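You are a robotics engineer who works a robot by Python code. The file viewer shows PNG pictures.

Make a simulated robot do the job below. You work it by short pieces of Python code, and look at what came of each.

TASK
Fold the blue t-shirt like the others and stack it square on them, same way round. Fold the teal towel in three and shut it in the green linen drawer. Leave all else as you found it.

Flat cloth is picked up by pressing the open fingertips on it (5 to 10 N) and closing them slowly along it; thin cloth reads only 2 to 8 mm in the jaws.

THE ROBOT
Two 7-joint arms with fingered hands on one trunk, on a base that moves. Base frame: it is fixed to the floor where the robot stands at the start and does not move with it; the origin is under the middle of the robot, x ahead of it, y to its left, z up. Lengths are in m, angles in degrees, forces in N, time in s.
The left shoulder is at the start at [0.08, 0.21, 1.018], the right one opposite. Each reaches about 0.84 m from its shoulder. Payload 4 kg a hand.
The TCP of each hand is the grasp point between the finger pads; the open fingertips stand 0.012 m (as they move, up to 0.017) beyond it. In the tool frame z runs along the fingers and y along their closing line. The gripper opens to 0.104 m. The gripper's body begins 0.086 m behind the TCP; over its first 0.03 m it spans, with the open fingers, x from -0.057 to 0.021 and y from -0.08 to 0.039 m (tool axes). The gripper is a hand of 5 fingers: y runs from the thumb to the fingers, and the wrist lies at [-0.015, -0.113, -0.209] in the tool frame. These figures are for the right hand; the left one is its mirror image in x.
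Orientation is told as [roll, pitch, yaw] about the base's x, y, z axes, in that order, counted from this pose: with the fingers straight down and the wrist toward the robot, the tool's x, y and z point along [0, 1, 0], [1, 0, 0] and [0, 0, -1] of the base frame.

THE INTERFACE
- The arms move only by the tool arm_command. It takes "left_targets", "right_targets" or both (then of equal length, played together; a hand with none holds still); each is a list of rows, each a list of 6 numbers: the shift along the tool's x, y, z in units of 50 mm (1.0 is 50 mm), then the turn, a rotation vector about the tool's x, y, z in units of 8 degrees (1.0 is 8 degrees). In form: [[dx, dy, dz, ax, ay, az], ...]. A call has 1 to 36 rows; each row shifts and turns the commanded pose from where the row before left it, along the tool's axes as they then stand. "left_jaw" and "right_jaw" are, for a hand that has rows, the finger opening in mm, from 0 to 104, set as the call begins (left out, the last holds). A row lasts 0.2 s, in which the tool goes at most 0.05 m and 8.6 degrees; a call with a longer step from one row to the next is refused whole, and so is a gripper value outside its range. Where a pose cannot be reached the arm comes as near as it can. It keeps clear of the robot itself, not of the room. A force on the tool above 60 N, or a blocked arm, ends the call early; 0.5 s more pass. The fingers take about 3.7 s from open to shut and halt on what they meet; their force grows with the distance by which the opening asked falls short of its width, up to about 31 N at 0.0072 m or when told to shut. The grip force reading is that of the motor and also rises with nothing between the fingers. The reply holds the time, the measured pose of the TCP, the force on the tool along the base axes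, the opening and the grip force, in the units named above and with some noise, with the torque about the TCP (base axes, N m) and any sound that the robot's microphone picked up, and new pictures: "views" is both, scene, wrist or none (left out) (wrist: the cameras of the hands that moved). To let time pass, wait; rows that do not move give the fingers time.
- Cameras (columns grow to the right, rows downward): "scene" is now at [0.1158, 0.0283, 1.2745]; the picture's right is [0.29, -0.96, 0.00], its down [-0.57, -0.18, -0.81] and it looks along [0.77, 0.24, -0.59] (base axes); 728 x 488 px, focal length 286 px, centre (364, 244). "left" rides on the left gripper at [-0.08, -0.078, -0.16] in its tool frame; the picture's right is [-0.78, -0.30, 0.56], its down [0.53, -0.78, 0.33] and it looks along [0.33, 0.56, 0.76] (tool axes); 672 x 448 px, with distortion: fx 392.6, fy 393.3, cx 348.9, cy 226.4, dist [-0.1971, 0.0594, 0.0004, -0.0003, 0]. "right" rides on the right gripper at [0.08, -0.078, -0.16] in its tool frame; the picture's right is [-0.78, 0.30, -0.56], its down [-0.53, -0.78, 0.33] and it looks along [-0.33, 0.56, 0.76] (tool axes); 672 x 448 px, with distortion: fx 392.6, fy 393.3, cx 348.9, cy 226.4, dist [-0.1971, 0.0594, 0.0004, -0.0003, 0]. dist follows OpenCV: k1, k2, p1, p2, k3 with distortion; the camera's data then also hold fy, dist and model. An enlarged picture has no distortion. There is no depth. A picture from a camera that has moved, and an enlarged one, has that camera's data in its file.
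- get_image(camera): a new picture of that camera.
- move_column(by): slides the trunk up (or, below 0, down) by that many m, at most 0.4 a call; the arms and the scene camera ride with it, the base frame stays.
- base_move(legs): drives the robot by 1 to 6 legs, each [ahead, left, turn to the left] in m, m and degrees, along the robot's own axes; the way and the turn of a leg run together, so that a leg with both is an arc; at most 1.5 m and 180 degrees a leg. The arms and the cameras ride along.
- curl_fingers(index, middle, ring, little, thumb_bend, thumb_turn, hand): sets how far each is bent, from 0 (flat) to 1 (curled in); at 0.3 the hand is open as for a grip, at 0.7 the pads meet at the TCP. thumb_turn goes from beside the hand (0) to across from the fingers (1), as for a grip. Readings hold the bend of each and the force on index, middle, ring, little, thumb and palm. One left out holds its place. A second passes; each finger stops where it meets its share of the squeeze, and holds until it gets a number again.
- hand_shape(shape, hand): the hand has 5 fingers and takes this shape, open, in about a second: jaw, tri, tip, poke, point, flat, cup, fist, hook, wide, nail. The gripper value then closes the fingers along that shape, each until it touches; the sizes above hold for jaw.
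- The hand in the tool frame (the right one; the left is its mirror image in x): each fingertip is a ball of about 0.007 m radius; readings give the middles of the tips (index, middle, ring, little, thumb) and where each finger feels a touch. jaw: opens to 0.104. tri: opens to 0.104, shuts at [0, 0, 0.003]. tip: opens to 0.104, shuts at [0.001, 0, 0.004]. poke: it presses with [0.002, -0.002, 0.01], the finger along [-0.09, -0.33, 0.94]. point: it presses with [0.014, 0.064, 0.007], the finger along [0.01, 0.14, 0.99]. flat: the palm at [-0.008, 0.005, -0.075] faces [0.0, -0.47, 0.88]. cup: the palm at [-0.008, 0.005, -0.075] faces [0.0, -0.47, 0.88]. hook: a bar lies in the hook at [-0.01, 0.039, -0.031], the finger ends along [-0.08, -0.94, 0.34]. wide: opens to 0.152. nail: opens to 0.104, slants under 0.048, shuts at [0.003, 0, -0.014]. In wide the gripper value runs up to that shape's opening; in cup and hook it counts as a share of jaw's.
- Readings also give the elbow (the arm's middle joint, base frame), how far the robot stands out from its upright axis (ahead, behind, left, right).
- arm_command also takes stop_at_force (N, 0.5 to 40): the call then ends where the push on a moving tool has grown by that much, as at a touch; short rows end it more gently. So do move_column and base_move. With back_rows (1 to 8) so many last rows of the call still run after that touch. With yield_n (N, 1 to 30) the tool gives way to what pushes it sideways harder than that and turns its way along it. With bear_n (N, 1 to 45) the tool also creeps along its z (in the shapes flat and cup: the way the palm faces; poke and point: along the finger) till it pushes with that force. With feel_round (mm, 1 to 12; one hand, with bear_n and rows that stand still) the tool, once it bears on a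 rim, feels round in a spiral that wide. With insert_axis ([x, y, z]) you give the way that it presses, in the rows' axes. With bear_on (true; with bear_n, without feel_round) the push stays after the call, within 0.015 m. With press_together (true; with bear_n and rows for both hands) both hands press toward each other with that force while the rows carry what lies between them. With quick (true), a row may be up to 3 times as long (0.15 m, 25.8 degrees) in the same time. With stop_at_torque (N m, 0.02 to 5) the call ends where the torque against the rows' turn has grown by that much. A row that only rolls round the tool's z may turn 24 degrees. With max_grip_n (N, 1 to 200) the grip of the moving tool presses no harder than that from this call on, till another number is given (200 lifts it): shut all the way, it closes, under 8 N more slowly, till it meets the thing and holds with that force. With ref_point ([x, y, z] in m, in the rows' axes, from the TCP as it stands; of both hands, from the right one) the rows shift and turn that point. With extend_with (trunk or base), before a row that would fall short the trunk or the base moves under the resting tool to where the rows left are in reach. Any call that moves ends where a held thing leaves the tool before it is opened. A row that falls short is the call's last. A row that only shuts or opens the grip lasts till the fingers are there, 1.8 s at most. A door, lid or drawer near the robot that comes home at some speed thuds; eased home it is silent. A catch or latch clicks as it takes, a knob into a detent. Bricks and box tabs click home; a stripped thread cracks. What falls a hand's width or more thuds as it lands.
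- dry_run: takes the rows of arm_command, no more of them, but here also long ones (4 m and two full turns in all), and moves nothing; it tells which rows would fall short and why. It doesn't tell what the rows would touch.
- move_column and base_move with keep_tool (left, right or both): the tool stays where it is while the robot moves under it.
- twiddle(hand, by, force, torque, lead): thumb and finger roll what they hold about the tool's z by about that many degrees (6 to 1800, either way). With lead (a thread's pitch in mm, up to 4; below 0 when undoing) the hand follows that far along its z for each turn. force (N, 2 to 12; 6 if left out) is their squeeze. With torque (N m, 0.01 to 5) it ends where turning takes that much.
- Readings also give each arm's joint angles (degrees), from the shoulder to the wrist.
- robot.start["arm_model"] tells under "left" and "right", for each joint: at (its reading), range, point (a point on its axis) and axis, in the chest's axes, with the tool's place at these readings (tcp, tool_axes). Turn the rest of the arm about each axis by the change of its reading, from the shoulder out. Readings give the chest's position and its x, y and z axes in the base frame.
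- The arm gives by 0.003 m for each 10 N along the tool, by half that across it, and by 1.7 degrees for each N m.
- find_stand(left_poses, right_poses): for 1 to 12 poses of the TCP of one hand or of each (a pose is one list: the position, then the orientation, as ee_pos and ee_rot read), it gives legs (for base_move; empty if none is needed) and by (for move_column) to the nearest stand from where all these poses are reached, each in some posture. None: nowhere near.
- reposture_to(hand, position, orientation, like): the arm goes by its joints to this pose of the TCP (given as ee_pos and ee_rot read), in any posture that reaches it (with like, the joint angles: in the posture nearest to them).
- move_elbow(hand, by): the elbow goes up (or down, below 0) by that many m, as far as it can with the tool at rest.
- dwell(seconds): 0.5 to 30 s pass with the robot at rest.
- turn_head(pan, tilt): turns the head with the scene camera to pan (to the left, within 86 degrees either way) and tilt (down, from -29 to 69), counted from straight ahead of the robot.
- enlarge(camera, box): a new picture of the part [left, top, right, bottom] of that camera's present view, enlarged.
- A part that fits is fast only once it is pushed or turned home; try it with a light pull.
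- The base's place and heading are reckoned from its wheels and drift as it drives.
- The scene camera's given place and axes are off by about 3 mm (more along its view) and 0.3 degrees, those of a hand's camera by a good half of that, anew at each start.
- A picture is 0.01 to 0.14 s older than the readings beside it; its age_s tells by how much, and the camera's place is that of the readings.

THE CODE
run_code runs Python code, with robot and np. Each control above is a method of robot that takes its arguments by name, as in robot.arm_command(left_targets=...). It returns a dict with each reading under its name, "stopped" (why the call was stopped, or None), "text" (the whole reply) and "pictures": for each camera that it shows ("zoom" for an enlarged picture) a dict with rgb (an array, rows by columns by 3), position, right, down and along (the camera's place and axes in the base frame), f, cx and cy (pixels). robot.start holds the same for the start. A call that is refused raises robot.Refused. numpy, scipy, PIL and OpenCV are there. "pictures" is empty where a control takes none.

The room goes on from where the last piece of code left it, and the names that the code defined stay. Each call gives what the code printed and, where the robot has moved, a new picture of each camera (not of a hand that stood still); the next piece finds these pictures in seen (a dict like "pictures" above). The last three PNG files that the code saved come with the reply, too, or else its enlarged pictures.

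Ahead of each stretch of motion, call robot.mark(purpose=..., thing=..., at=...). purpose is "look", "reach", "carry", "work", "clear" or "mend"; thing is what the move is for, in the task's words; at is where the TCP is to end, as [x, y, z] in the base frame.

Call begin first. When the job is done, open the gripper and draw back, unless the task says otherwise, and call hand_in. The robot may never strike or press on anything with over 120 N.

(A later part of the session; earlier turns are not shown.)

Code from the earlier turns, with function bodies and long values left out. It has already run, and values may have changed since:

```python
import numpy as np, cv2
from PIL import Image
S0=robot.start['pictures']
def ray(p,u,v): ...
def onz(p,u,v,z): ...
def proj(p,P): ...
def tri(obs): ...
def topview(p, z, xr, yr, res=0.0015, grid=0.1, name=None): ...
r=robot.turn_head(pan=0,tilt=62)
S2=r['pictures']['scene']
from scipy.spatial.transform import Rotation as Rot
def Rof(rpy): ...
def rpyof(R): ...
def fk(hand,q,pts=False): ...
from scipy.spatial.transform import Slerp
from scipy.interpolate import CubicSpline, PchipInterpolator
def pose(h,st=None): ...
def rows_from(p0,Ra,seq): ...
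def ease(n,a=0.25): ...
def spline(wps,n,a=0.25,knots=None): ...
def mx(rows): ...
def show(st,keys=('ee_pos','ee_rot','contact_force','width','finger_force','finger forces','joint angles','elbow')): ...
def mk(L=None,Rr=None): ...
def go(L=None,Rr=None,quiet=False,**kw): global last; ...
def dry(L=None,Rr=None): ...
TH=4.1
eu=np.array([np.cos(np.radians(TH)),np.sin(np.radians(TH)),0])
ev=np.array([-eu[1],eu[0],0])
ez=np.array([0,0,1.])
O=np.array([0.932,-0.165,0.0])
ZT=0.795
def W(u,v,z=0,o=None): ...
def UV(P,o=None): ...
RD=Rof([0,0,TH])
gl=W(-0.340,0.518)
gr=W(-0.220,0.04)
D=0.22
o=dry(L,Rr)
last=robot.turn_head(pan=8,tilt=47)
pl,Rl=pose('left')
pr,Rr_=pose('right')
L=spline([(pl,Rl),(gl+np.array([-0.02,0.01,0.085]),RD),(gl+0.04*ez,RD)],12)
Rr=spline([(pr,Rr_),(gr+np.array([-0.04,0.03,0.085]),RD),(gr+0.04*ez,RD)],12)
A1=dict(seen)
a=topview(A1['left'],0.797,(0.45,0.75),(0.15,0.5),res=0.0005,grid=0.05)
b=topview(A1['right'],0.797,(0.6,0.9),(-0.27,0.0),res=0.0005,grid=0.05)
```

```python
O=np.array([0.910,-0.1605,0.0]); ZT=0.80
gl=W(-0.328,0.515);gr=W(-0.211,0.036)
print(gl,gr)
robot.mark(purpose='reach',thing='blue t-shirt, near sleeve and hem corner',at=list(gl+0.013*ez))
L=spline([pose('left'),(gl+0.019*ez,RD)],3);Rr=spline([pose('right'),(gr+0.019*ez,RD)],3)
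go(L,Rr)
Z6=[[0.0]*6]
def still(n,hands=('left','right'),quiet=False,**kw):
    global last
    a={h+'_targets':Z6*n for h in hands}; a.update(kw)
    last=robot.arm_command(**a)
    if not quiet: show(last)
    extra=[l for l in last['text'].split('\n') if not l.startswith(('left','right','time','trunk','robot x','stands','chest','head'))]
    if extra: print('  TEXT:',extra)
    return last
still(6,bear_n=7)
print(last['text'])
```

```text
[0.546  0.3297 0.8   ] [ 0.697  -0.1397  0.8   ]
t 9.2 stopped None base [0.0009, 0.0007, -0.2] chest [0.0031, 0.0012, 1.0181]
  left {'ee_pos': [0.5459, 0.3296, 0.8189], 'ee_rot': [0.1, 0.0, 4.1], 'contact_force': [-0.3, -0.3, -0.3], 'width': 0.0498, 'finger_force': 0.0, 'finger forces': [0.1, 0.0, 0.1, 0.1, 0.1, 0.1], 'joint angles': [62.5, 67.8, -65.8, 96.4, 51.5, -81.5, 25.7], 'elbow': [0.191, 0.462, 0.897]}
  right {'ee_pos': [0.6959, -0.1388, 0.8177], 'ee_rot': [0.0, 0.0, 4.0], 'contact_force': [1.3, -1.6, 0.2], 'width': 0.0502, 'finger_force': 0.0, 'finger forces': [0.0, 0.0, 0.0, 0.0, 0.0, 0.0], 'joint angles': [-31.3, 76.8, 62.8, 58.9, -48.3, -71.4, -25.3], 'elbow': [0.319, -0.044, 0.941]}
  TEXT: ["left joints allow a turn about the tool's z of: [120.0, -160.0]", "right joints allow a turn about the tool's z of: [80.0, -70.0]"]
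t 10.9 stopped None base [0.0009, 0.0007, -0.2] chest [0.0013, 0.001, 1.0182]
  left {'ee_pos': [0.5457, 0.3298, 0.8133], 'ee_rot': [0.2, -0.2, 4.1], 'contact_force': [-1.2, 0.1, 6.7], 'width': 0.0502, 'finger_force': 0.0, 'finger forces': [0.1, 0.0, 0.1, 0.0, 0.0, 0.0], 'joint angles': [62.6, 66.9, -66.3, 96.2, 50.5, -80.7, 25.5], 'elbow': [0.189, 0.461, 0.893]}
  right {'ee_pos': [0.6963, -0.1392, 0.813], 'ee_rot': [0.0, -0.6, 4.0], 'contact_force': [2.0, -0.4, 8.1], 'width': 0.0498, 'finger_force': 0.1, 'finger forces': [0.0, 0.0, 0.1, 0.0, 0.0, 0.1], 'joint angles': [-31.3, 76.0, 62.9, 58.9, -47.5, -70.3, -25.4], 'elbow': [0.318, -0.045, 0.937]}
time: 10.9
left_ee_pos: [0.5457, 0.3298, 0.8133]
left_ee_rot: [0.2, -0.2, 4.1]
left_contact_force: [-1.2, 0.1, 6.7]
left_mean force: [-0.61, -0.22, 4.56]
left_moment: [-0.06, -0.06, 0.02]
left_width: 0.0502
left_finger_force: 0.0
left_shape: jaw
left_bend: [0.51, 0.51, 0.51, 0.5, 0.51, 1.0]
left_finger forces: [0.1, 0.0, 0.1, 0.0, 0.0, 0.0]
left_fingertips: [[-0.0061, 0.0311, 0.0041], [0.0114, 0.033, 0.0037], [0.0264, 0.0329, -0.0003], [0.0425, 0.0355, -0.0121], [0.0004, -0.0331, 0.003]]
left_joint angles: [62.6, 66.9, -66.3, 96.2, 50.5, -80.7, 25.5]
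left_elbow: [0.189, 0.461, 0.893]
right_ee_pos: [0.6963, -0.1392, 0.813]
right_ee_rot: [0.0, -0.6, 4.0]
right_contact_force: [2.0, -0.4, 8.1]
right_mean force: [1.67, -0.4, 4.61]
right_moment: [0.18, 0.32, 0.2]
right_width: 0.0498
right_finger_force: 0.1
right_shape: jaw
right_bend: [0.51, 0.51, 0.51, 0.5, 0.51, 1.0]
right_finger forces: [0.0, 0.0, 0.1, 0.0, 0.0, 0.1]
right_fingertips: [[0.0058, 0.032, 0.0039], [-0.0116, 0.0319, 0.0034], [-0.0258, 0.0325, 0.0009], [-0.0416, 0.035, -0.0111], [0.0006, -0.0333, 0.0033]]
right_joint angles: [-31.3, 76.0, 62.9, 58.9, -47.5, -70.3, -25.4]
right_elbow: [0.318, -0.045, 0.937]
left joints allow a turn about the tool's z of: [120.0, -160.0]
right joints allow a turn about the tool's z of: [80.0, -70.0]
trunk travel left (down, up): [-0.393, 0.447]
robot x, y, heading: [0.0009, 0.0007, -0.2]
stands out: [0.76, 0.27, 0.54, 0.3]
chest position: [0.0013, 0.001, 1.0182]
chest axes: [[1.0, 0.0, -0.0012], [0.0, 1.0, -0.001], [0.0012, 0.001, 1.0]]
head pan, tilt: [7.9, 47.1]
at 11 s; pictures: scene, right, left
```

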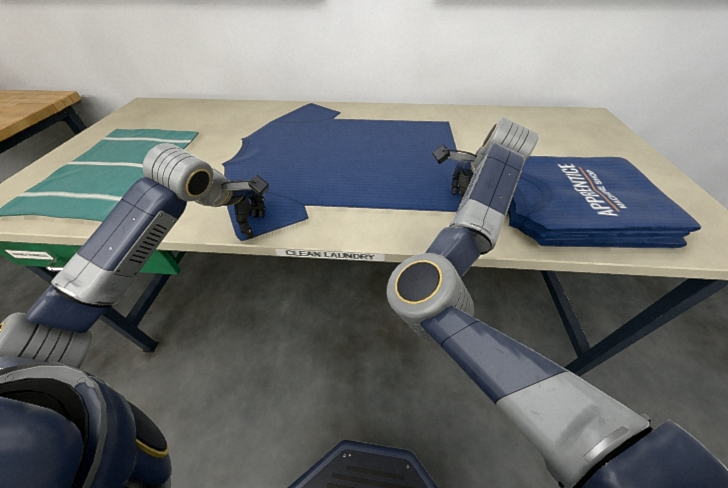

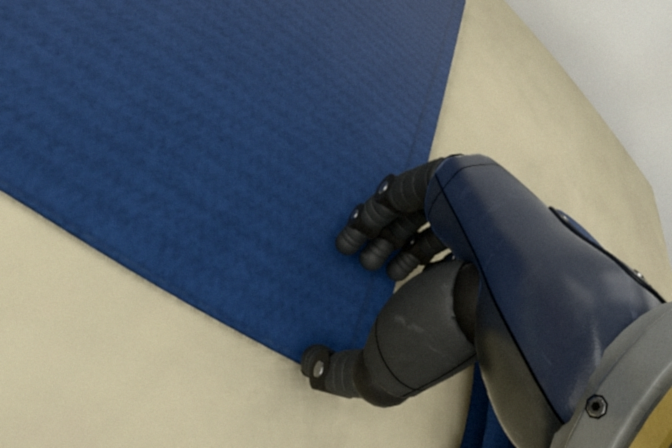

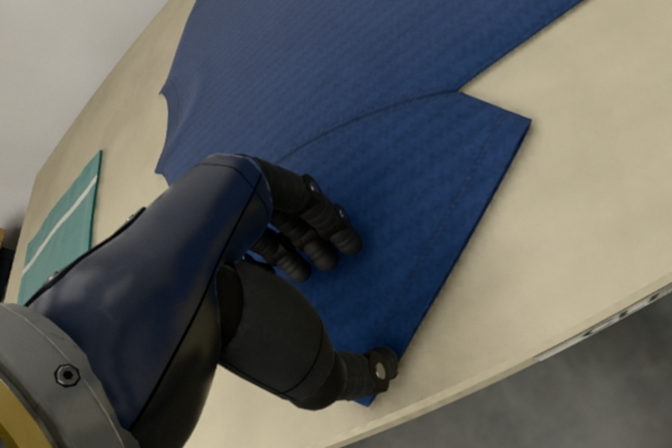

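```python
still(12,bear_n=7,left_jaw=0,right_jaw=0)
print(last['left_fingertips'],last['right_fingertips'])
za=robot.enlarge(camera='left',box=[220,180,480,440]);zb=robot.enlarge(camera='right',box=[200,180,460,440])
```

```text
t 15.7 stopped None base [0.0009, 0.0007, -0.2] chest [0.0014, 0.001, 1.0182]
  left {'ee_pos': [0.5456, 0.3297, 0.8132], 'ee_rot': [0.1, -0.3, 4.1], 'contact_force': [-1.8, -0.5, 7.1], 'width': 0.0, 'finger_force': 31.5, 'finger forces': [0.0, 0.0, 0.0, 0.1, 0.0, 0.0], 'joint angles': [62.7, 66.8, -66.3, 96.3, 50.5, -80.6, 25.5], 'elbow': [0.189, 0.461, 0.893]}
  right {'ee_pos': [0.696, -0.1391, 0.8137], 'ee_rot': [0.1, -0.3, 4.0], 'contact_force': [0.3, -0.2, 5.6], 'width': 0.0, 'finger_force': 30.8, 'finger forces': [0.1, 0.0, 0.1, 0.0, 0.0, 0.0], 'joint angles': [-31.1, 76.2, 62.8, 58.6, -47.6, -70.7, -25.2], 'elbow': [0.318, -0.045, 0.938]}
[[-0.0066, 0.0045, 0.0048], [0.013, 0.0017, 0.0032], [0.0272, 0.0004, 0.0015], [0.0422, 0.0012, -0.0126], [0.0003, -0.0078, 0.0029]] [[0.0074, 0.0053, 0.0055], [-0.0072, 0.0033, 0.0048], [-0.0279, -0.0011, -0.0004], [-0.0421, 0.0017, -0.0128], [0.0022, -0.0079, 0.0027]]
at 16 s; pictures: scene, right, left, 023_zoom.png, 024_zoom.png
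```

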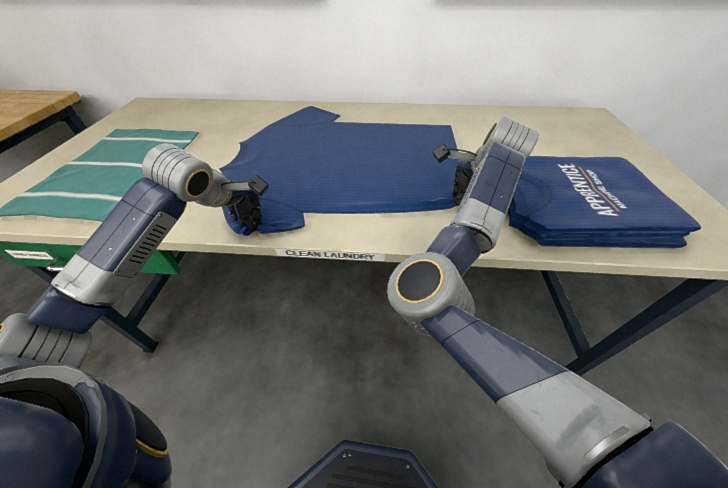

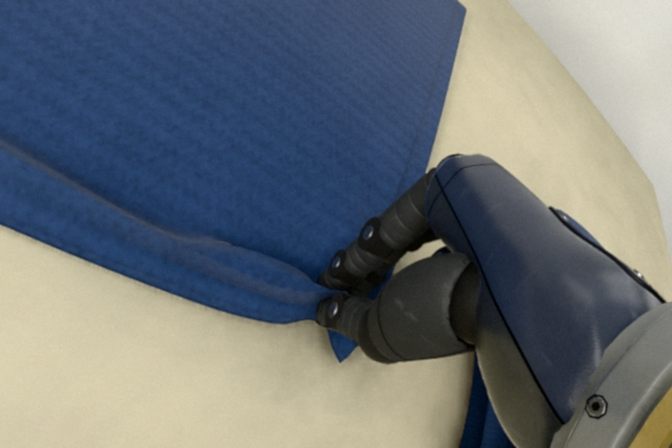

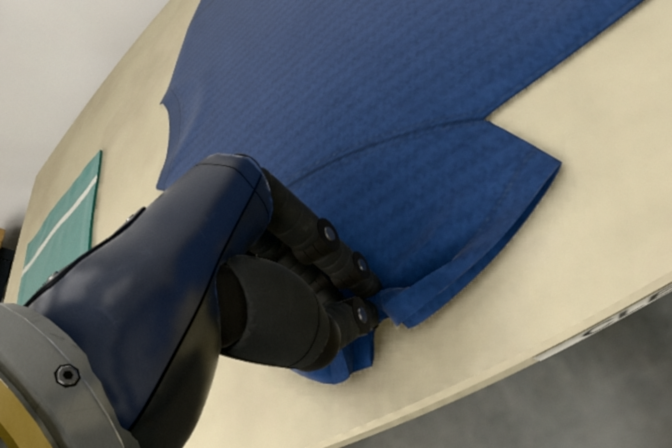

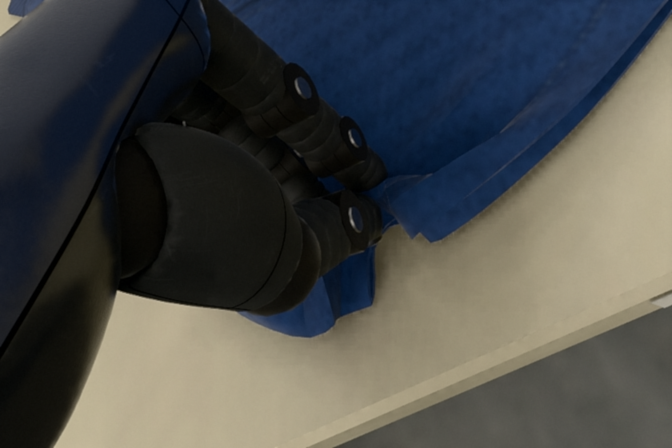

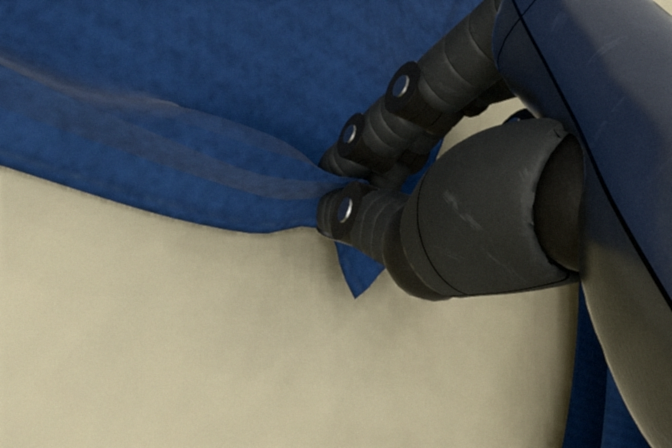

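```python
D1=0.185
robot.mark(purpose='work',thing='blue t-shirt',at=list(gl+0.035*ez-D1*eu))
L=spline([pose('left'),(gl+0.028*ez-0.012*eu,RD),(gl+0.035*ez-0.06*eu,RD),(gl+0.035*ez-D1*eu,RD)],13)
Rr=spline([pose('right'),(gr+0.026*ez-0.012*eu,RD),(gr+0.03*ez-0.06*eu,RD),(gr+0.03*ez-D1*eu,RD)],13)
go(L,Rr)
p=robot.get_image(camera='scene')['pictures']['scene']
topview(p,0.802,(0.25,1.35),(-0.5,0.8),res=0.0012,name='top.png');
```

```text
t 19.4 stopped None base [0.0009, 0.0007, -0.2] chest [0.0019, 0.0013, 1.0178]
  left {'ee_pos': [0.3619, 0.3161, 0.831], 'ee_rot': [-0.1, 0.3, 4.1], 'contact_force': [-0.1, 0.0, -1.3], 'width': 0.0, 'finger_force': 31.6, 'finger forces': [0.0, 0.1, 0.1, 0.1, 0.1, 0.0], 'joint angles': [91.0, 58.5, -65.4, 133.1, 59.3, -96.3, 27.5], 'elbow': [0.057, 0.461, 0.854]}
  right {'ee_pos': [0.5127, -0.1534, 0.8265], 'ee_rot': [0.0, 0.1, 4.5], 'contact_force': [2.4, -1.9, -1.3], 'width': 0.0, 'finger_force': 31.2, 'finger forces': [0.1, 0.0, 0.0, 0.1, 0.0, 0.1], 'joint angles': [-53.4, 66.0, 66.2, 107.8, -44.7, -91.9, -41.7], 'elbow': [0.227, 0.018, 0.8889]}
  TEXT: ["left joints allow a turn about the tool's z of: [170.0, -80.0]", "right joints allow a turn about the tool's z of: [180.0, -160.0]"]
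at 20 s; pictures: scene, right, left, top.png
```

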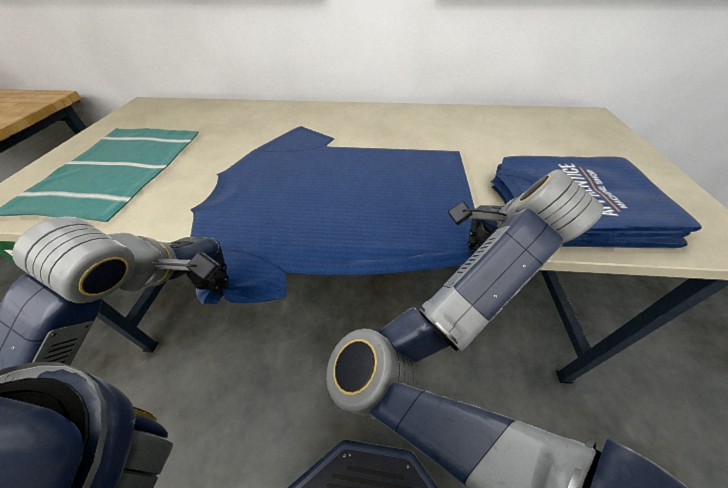

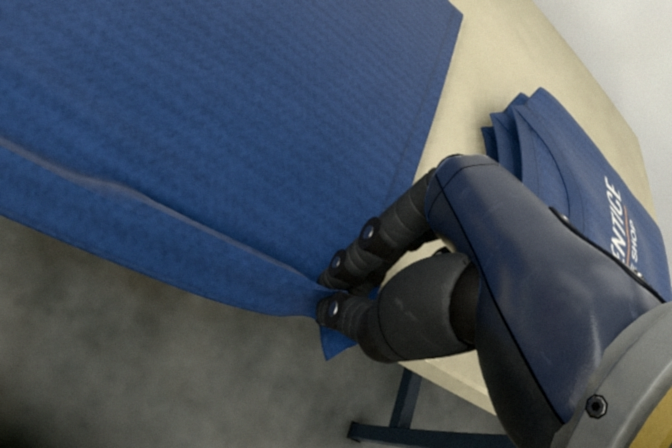

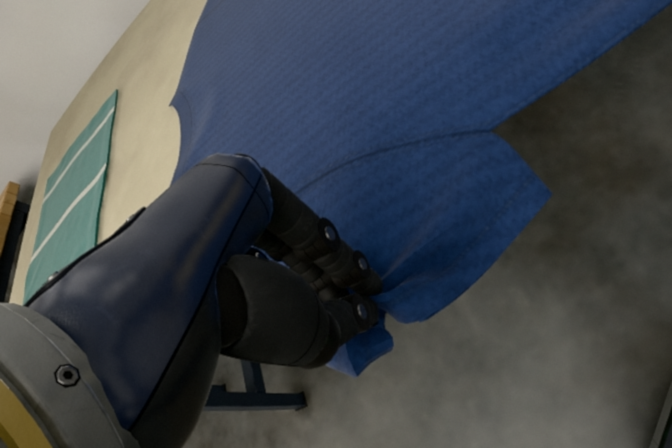

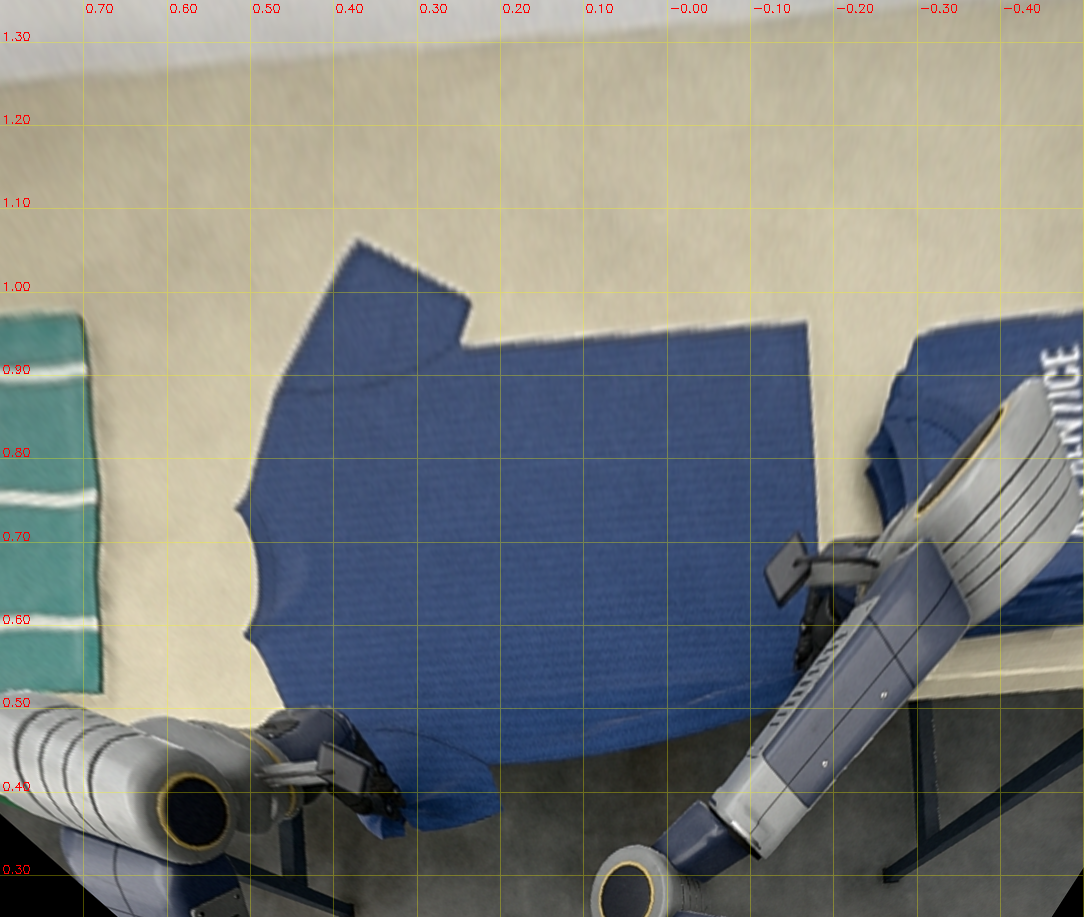

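```python
O1=O-0.207*eu
def RP(pitch,roll=0,yaw=0): # pitch>0: fingers point back toward the robot
    return Rot.from_euler('z',TH+yaw,degrees=True).as_matrix()@Rof([roll,pitch,0])
print(RP(30)[:,2])
F=-0.139
vl=UV(pose('left')[0],O1)[1]; vr=UV(pose('right')[0],O1)[1]
print(UV(pose('left')[0],O1),UV(pose('right')[0],O1))
wl=[pose('left'),(W(F-0.107,vl,0.113,O1),RP(3)),(W(F-0.002,vl,0.153,O1),RP(10)),(W(F+0.098,vl,0.106,O1),RP(18)),(W(F+0.147,vl,0.042,O1),RP(22))]
wr=[pose('right'),(W(F-0.030,vr,0.046,O1),RP(6)),(W(F+0.0,vr,0.057,O1),RP(17)),(W(F+0.026,vr,0.052,O1),RP(28)),(W(F+0.037,vr,0.040,O1),RP(35))]
kn=[0,0.24,0.5,0.78,1]
L=spline(wl,22,knots=kn);Rr=spline(wr,22,knots=kn)
o=dry(L,Rr)
if 'every row is in reach' in o['text']:
    robot.mark(purpose='work',thing='blue t-shirt, near side',at=list(wl[-1][0]))
    go(L,Rr)
    p=robot.get_image(camera='scene')['pictures']['scene']
    topview(p,0.802,(0.35,1.15),(-0.4,0.7),res=0.001,name='top.png');
```

```text
[-0.4987 -0.0357 -0.866 ]
[-0.3056  0.5146] [-0.1888  0.0355]
every row is in reach
left fingertips at the last pose, as now bent (base frame): [[0.678, 0.332, 0.836], [0.674, 0.35, 0.838], [0.672, 0.366, 0.841], [0.678, 0.382, 0.853], [0.667, 0.339, 0.842]]
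right fingertips at the last pose, as now bent (base frame): [[0.6, -0.14, 0.833], [0.6, -0.154, 0.835], [0.601, -0.175, 0.841], [0.611, -0.189, 0.849], [0.591, -0.146, 0.842]]
t 24.9 stopped None base [0.0009, 0.0007, -0.2] chest [0.0039, 0.0009, 1.0178]
  left {'ee_pos': [0.675, 0.3391, 0.8419], 'ee_rot': [-0.2, 21.9, 4.0], 'contact_force': [-1.0, -0.4, -0.4], 'width': 0.0, 'finger_force': 30.9, 'finger forces': [0.1, 0.1, 0.0, 0.0, 0.1, 0.0], 'joint angles': [23.5, 92.1, -65.6, 20.3, 67.9, -84.9, -0.6], 'elbow': [0.348, 0.346, 1.02]}
  right {'ee_pos': [0.5999, -0.1477, 0.8399], 'ee_rot': [-0.2, 34.9, 3.8], 'contact_force': [-0.5, -2.3, 0.9], 'width': 0.0, 'finger_force': 31.0, 'finger forces': [0.1, 0.0, 0.0, 0.1, 0.1, 0.0], 'joint angles': [-22.9, 86.5, 61.0, 40.6, -64.4, -103.3, -17.1], 'elbow': [0.348, -0.077, 0.99]}
  TEXT: ["left joints allow a turn about the tool's z of: [10.0, -40.0]", "right joints allow a turn about the tool's z of: [60.0, -50.0]"]
at 25 s; pictures: scene, right, left, top.png
```

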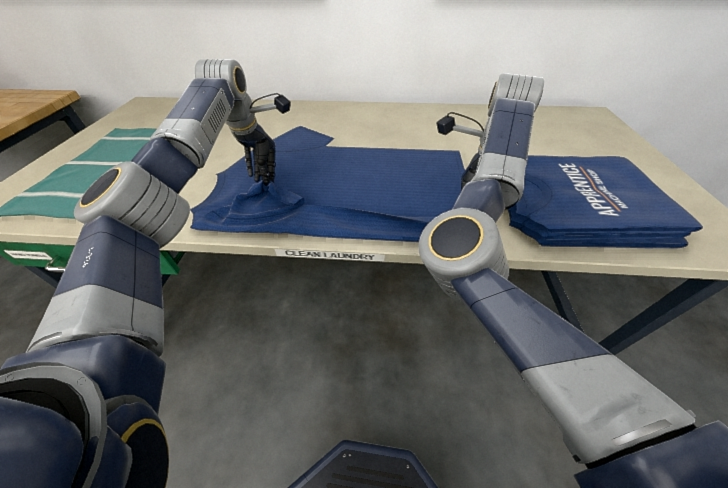

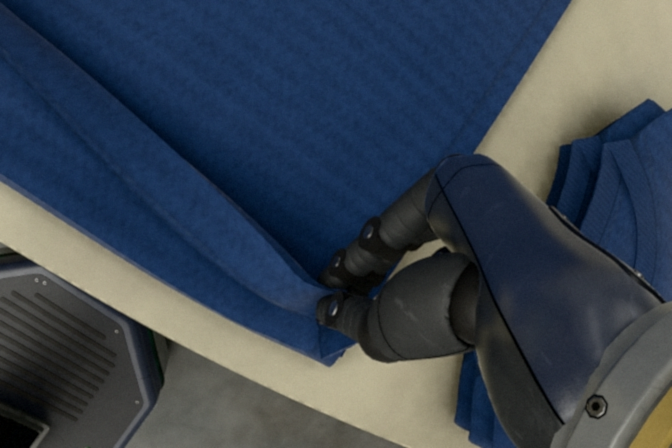

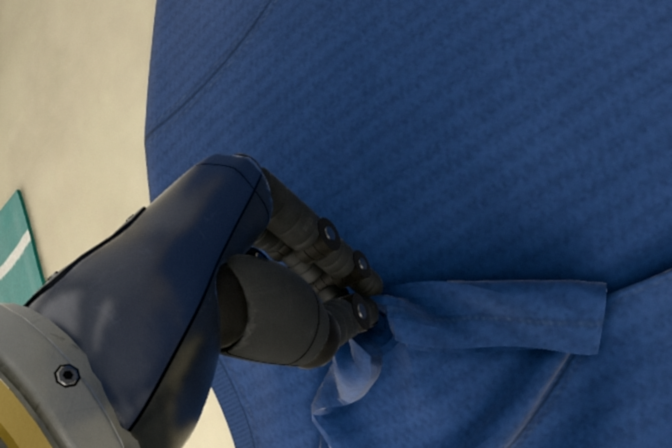

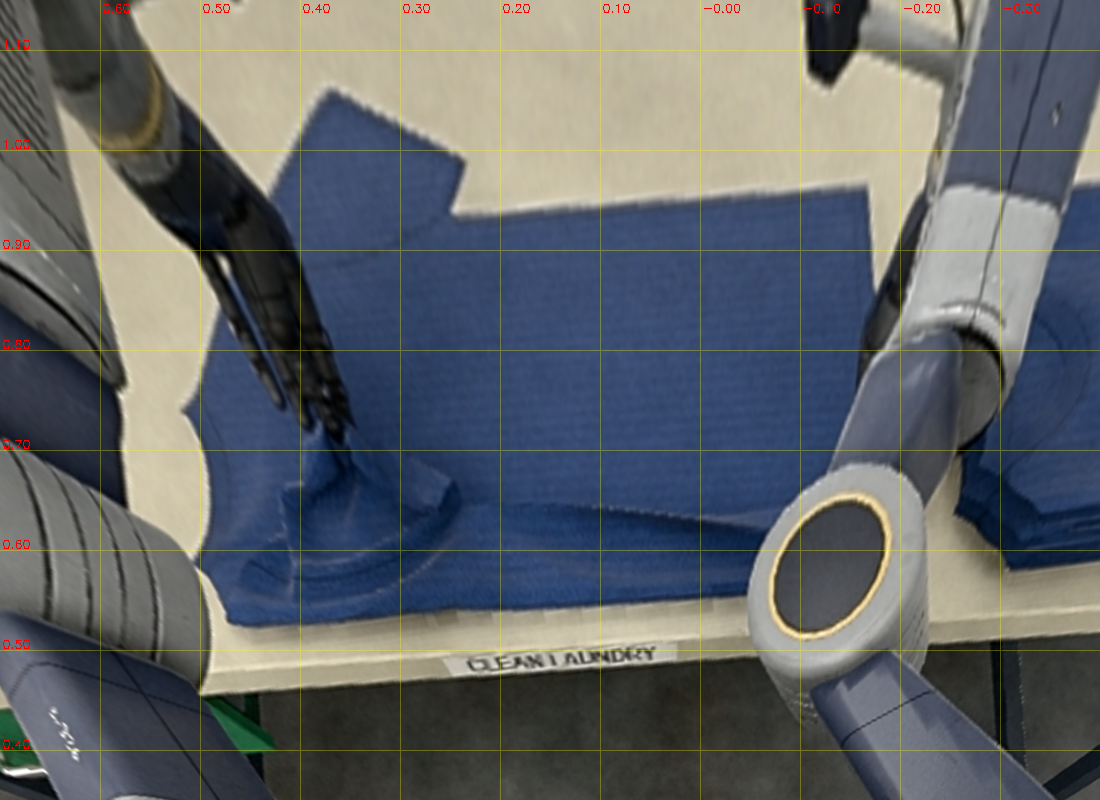

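```python
za=robot.enlarge(camera='scene',box=[180,150,330,250]);zb=robot.enlarge(camera='scene',box=[290,160,470,260])
print(UV(onz(seen['right'],0,180,0.808),O1),UV(onz(seen['right'],200,300,0.808),O1),UV(onz(seen['right'],330,366,0.805),O1))
```

```text
[-0.1466  0.2041] [-0.1468  0.0879] [-0.1465 -0.0007]
at 25 s; pictures: 033_zoom.png, 034_zoom.png
```

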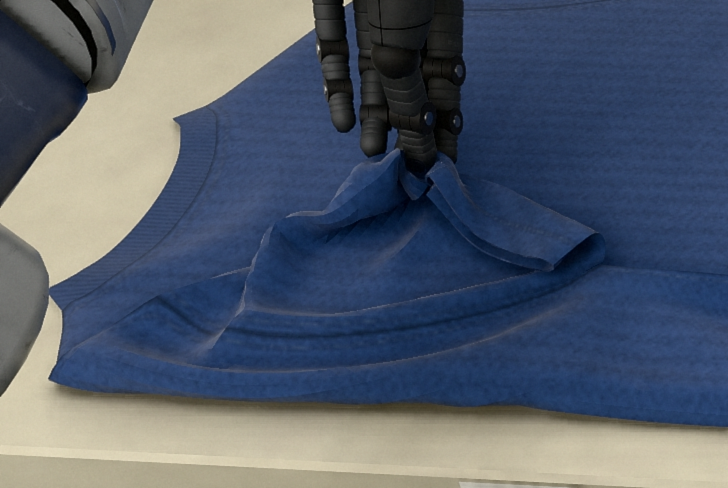

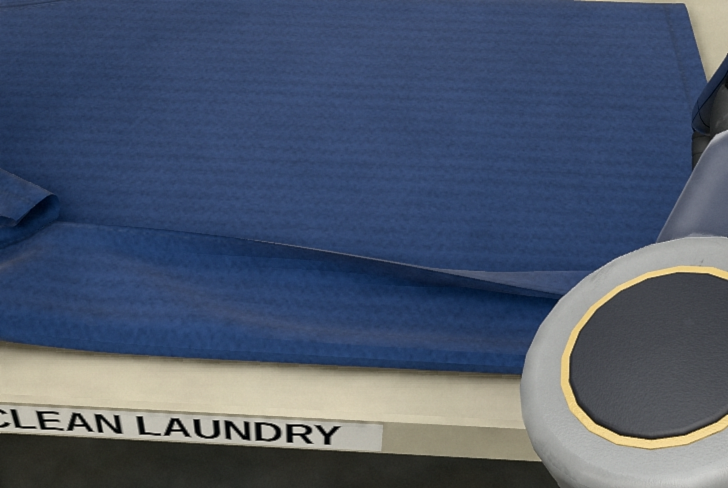

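```python
tl=W(F+0.170,vl,0.038,O1); tr=W(F+0.052,vr,0.036,O1)
robot.mark(purpose='work',thing='blue t-shirt, near side',at=list(tl))
L=spline([pose('left'),(tl,RP(12))],4);Rr=spline([pose('right'),(tr,RP(28))],4)
go(L,Rr,quiet=True)
robot.mark(purpose='clear',thing='blue t-shirt, near side',at=list(tl+0.02*eu))
L=spline([pose('left'),(tl+0.02*eu,RP(3))],9);Rr=spline([pose('right'),(tr+0.02*eu+0.002*ez,RP(15))],9)
go(L,Rr,left_jaw=50,right_jaw=50)
za=robot.enlarge(camera='scene',box=[180,150,330,250])
```

```text
TEXT: ["left joints allow a turn about the tool's z of: [30.0, -60.0]", "right joints allow a turn about the tool's z of: [60.0, -50.0]"]
t 28.9 stopped None base [0.0009, 0.0007, -0.2] chest [0.0037, 0.0011, 1.0171]
  left {'ee_pos': [0.7171, 0.3421, 0.8373], 'ee_rot': [0.3, 3.2, 4.0], 'contact_force': [-1.5, -1.3, -0.8], 'width': 0.0494, 'finger_force': 0.1, 'finger forces': [0.1, 0.0, 0.0, 0.0, 0.0, 0.0], 'joint angles': [32.7, 85.3, -64.7, 40.1, 62.2, -68.6, 8.2], 'elbow': [0.321, 0.386, 0.984]}
  right {'ee_pos': [0.6342, -0.1445, 0.8376], 'ee_rot': [0.1, 14.9, 4.4], 'contact_force': [-1.0, -0.2, 0.2], 'width': 0.0498, 'finger_force': 0.1, 'finger forces': [0.1, 0.1, 0.0, 0.0, 0.0, 0.1], 'joint angles': [-31.3, 81.7, 61.8, 59.6, -57.5, -89.3, -25.0], 'elbow': [0.323, -0.042, 0.965]}
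  TEXT: ["left joints allow a turn about the tool's z of: [30.0, -60.0]", "right joints allow a turn about the tool's z of: [80.0, -70.0]"]
at 29 s; pictures: scene, right, left, 037_zoom.png
```

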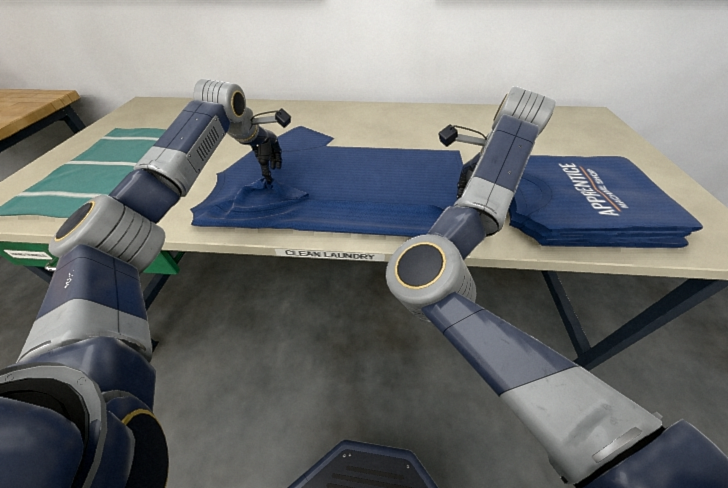

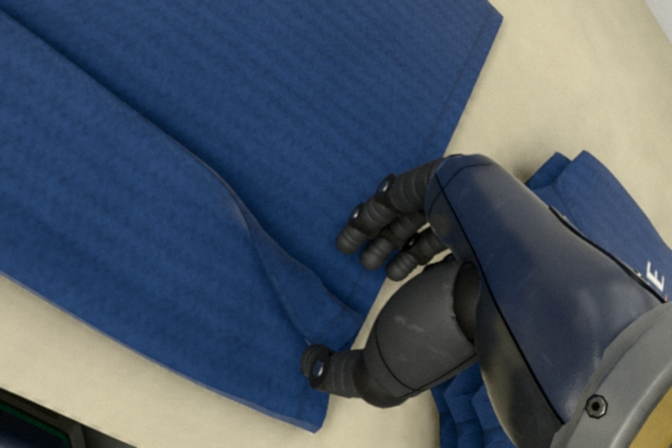

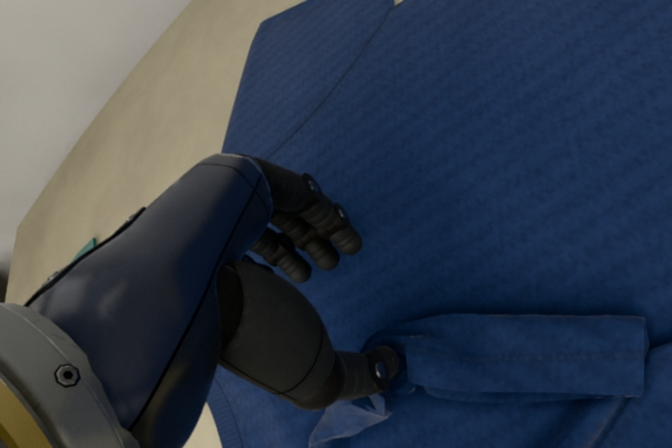

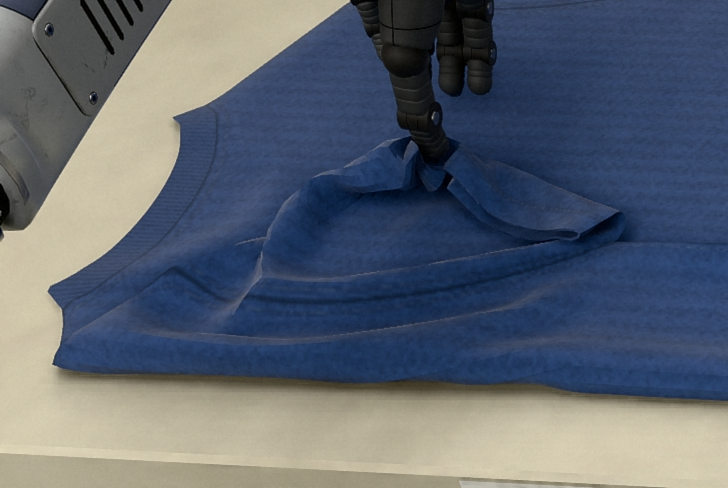

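```python
def shirtview(p,o,z=0.803,ur=(-0.25,0.45),vr=(-0.1,0.8),res=0.001,name='top.png',grid=0.05,save=True):
    us=np.arange(ur[1],ur[0],-res); vs=np.arange(vr[1],vr[0],-res)
    U,V=np.meshgrid(us,vs,indexing='ij')
    P=np.array([o[0],o[1],z])+U.reshape(-1,1)*eu+V.reshape(-1,1)*ev
    uv=proj(p,P).astype(np.float32); Q=P-np.array(p['position']); Zc=Q@np.array(p['along']); uv[Zc<0.02]=-10
    if 'dist' in p:
        r_=np.hypot(Q@np.array(p['right']),Q@np.array(p['down']))/np.maximum(Zc,1e-3); uv[r_>1.6]=-10
    im=cv2.remap(np.ascontiguousarray(p['rgb']),uv[:,0].reshape(U.shape),uv[:,1].reshape(U.shape),cv2.INTER_CUBIC)
    im=(255*(im/255.)**0.75).astype(np.uint8)
    ov=im.copy()
    for x in np.arange(np.ceil(ur[0]/grid)*grid,ur[1],grid):
        r_=int(round((ur[1]-x)/res)); cv2.line(ov,(0,r_),(im.shape[1],r_),(255,255,0),1)
        for I in (im,ov): cv2.putText(I,'%.2f'%x,(2,r_-2),0,0.4,(255,0,0),1)
    for y in np.arange(np.ceil(vr[0]/grid)*grid,vr[1],grid):
        c=int(round((vr[1]-y)/res)); cv2.line(ov,(c,0),(c,im.shape[0]),(255,255,0),1)
        for I in (im,ov): cv2.putText(I,'%.2f'%y,(c+2,12),0,0.4,(255,0,0),1)
    im=cv2.addWeighted(im,0.8,ov,0.2,0)
    if save: Image.fromarray(im).save(name)
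    return im
print(UV(onz(seen['right'],0,272,0.808),O1),UV(onz(seen['right'],200,385,0.808),O1),UV(onz(seen['right'],318,432,0.805),O1),UV(onz(seen['right'],502,17,0.803),O1))
zs=robot.enlarge(camera='scene',box=[170,100,520,260])['pictures']['zoom']
shirtview(zs,O1,res=0.0008)
shirtview(seen['right'],O1,ur=(-0.2,0.1),vr=(-0.05,0.3),res=0.0005,name='r.png')
shirtview(seen['left'],O1,ur=(-0.1,0.45),vr=(0.25,0.75),res=0.0007,name='l.png');
```

```text
[-0.1338  0.1747] [-0.136   0.0695] [-0.1339 -0.0037] [ 0.2463 -0.0046]
at 29 s; pictures: top.png, r.png, l.png
```

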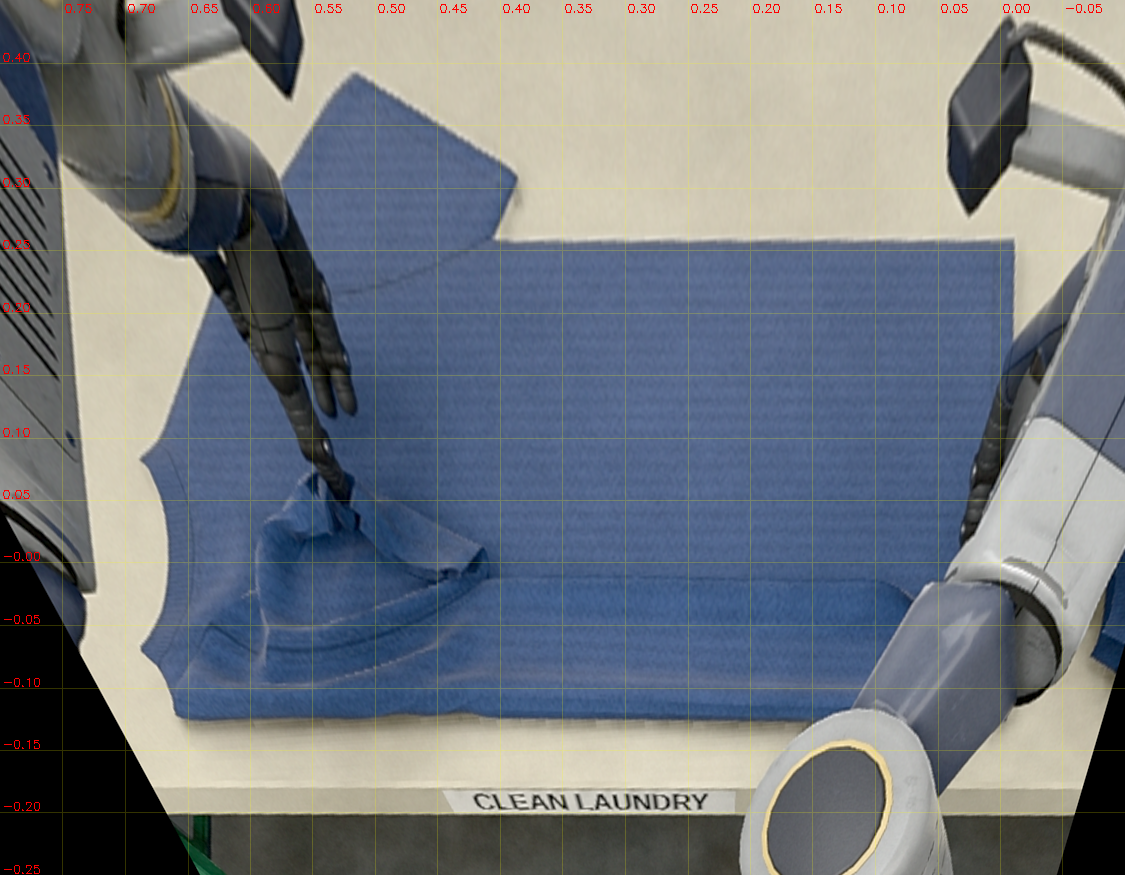

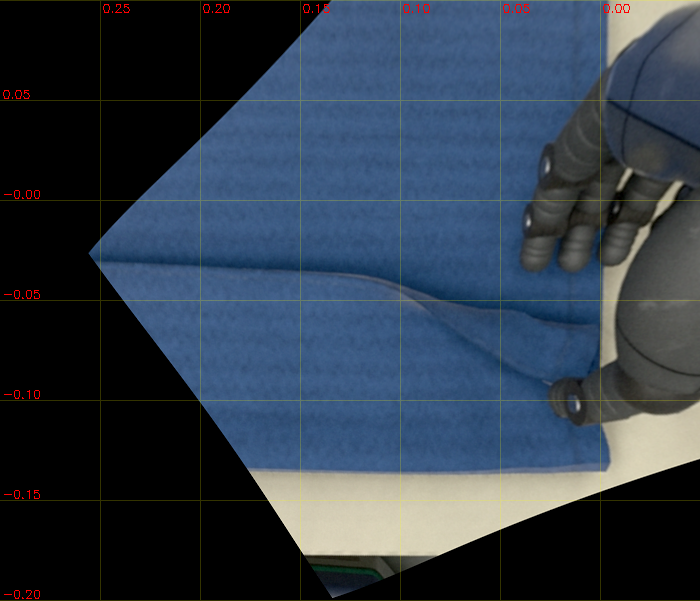

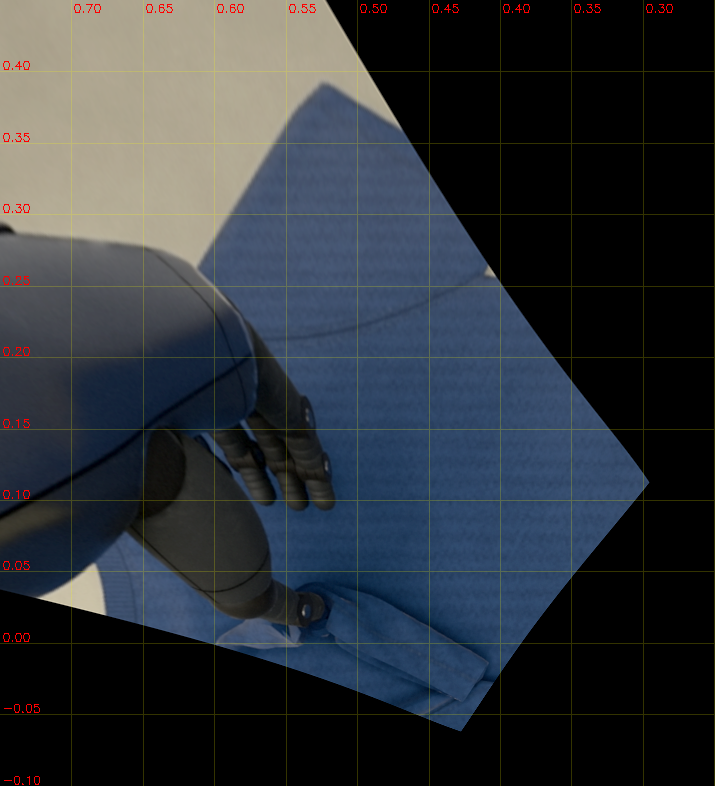

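```python
THB=np.array([0,-0.033,0.003])
def bythumb(P,R): return (np.array(P)-R@THB,R)
wl=[pose('left'),bythumb(W(0.030,0.516,0.024,O1),RP(-5)),bythumb(W(0.060,0.519,0.020,O1),RP(-14)),bythumb(W(0.098,0.524,0.022,O1),RP(-22)),bythumb(W(0.115,0.524,0.06,O1),RP(-28))]
wr=[pose('right'),bythumb(W(-0.103,0.030,0.019,O1),RP(-4)),bythumb(W(-0.075,0.028,0.018,O1),RP(-10)),bythumb(W(-0.030,0.028,0.019,O1),RP(-12)),bythumb(W(-0.005,0.028,0.06,O1),RP(-12))]
kn=[0,0.25,0.5,0.8,1]
L=spline(wl,16,knots=kn,a=0.1);Rr=spline(wr,16,knots=kn,a=0.1)
o=dry(L,Rr)
if 'every row is in reach' in o['text']:
    robot.mark(purpose='work',thing='blue t-shirt, near cuff and hem corner',at=list(wl[-1][0]))
    go(L,Rr)
    zs=robot.enlarge(camera='scene',box=[180,150,330,250])
```

```text
every row is in reach
left fingertips at the last pose, as now bent (base frame): [[0.839, 0.354, 0.89], [0.838, 0.37, 0.89], [0.835, 0.387, 0.894], [0.83, 0.402, 0.905], [0.781, 0.356, 0.86]]
right fingertips at the last pose, as now bent (base frame): [[0.759, -0.137, 0.873], [0.761, -0.154, 0.873], [0.762, -0.17, 0.876], [0.761, -0.185, 0.889], [0.696, -0.148, 0.86]]
t 32.7 stopped None base [0.0009, 0.0007, -0.2] chest [0.0038, 0.0011, 1.0175]
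  left {'ee_pos': [0.8085, 0.3577, 0.8788], 'ee_rot': [-0.1, -27.9, 4.1], 'contact_force': [-2.0, -0.8, -0.8], 'width': 0.0494, 'finger_force': 0.1, 'finger forces': [0.0, 0.0, 0.0, 0.0, 0.1, 0.1], 'joint angles': [34.1, 79.5, -62.5, 41.8, 51.5, -35.1, 11.7], 'elbow': [0.313, 0.389, 0.954]}
  right {'ee_pos': [0.7282, -0.1462, 0.87], 'ee_rot': [-0.1, -11.9, 3.9], 'contact_force': [2.1, -0.7, -1.3], 'width': 0.0498, 'finger_force': 0.1, 'finger forces': [0.0, 0.0, 0.0, 0.0, 0.0, 0.0], 'joint angles': [-31.5, 79.0, 62.2, 61.9, -43.3, -64.5, -29.3], 'elbow': [0.32, -0.042, 0.951]}
  TEXT: ["left joints allow a turn about the tool's z of: [0.0, -70.0]", "right joints allow a turn about the tool's z of: [80.0, -70.0]"]
at 33 s; pictures: scene, right, left, 042_zoom.png
```

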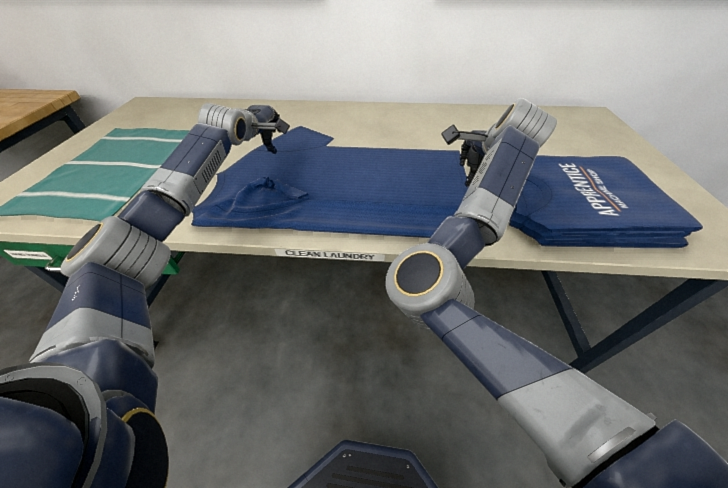

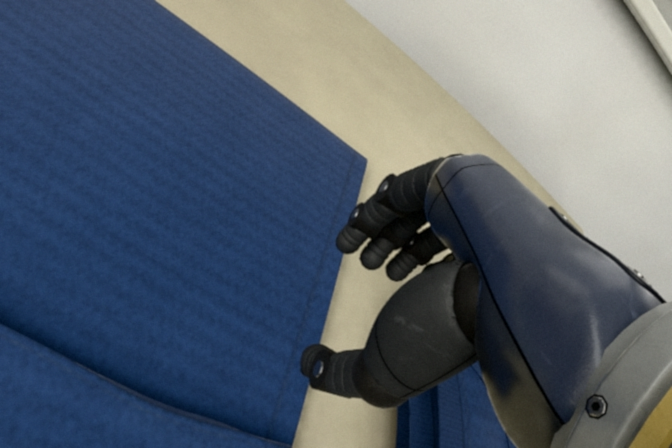

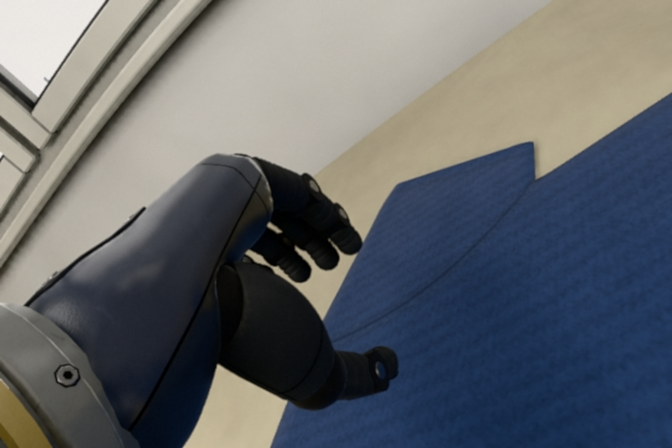

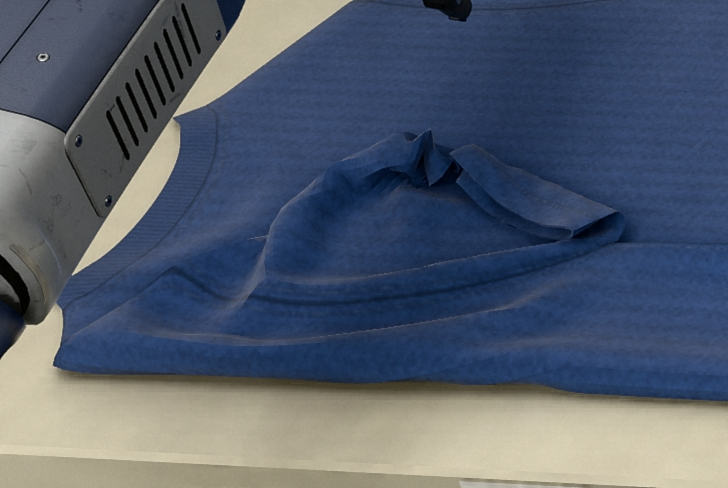

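```python
robot.mark(purpose='reach',thing='blue t-shirt, far side',at=list(W(0.328,0.515,0.04,O1)))
last=robot.move_column(by=0.11); show(last)
last=robot.base_move(legs=[[0.25,0.072,4.3]]); show(last)
print(last['stands out'])
p=last['pictures']['scene']
print(proj(p,W(0,0.5,0.01,O1)))
c=proj(p,W(-0.01,0.53,0.01,O1))[0]
zs=robot.enlarge(camera='scene',box=[int(c[0]-90),int(c[1]-60),int(c[0]+90),int(c[1]+60)])
```

```text
t 34.7 stopped None base [0.0009, 0.0007, -0.2] chest [0.0043, 0.0012, 1.1284]
  left {'ee_pos': [0.8085, 0.3584, 0.9869], 'ee_rot': [-0.1, -27.8, 4.1], 'contact_force': [-1.5, -0.1, 0.1], 'width': 0.0494, 'finger_force': 0.1, 'finger forces': [0.0, 0.1, 0.0, 0.0, 0.0, 0.0], 'joint angles': [34.4, 79.7, -63.8, 41.9, 52.2, -34.6, 12.2], 'elbow': [0.312, 0.391, 1.066]}
  right {'ee_pos': [0.728, -0.1461, 0.9795], 'ee_rot': [-0.1, -12.0, 3.9], 'contact_force': [0.8, 0.4, 0.6], 'width': 0.0498, 'finger_force': 0.0, 'finger forces': [0.0, 0.0, 0.0, 0.0, 0.0, 0.0], 'joint angles': [-31.8, 79.0, 62.7, 62.2, -43.4, -64.3, -29.6], 'elbow': [0.32, -0.041, 1.062]}
t 37.3 stopped None base [0.2499, 0.0834, 4.4] chest [0.2544, 0.0831, 1.1283]
  left {'ee_pos': [1.0296, 0.5, 0.9874], 'ee_rot': [-0.1, -27.8, 8.5], 'contact_force': [-1.3, -0.4, -0.7], 'width': 0.0494, 'finger_force': 0.1, 'finger forces': [0.0, 0.0, 0.1, 0.0, 0.0, 0.0], 'joint angles': [34.3, 79.8, -63.7, 41.6, 52.3, -34.7, 12.0], 'elbow': [0.532, 0.494, 1.067]}
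  right {'ee_pos': [0.9876, -0.0081, 0.9796], 'ee_rot': [-0.1, -11.9, 8.3], 'contact_force': [1.8, 0.5, -1.0], 'width': 0.0498, 'finger_force': 0.0, 'finger forces': [0.0, 0.0, 0.0, 0.0, 0.1, 0.0], 'joint angles': [-31.7, 79.1, 62.6, 62.0, -43.5, -64.3, -29.5], 'elbow': [0.572, 0.065, 1.063]}
[0.86, 0.27, 0.46, 0.3]
[[296.8374 299.7167]]
at 37 s; pictures: scene, right, left, 046_zoom.png
```

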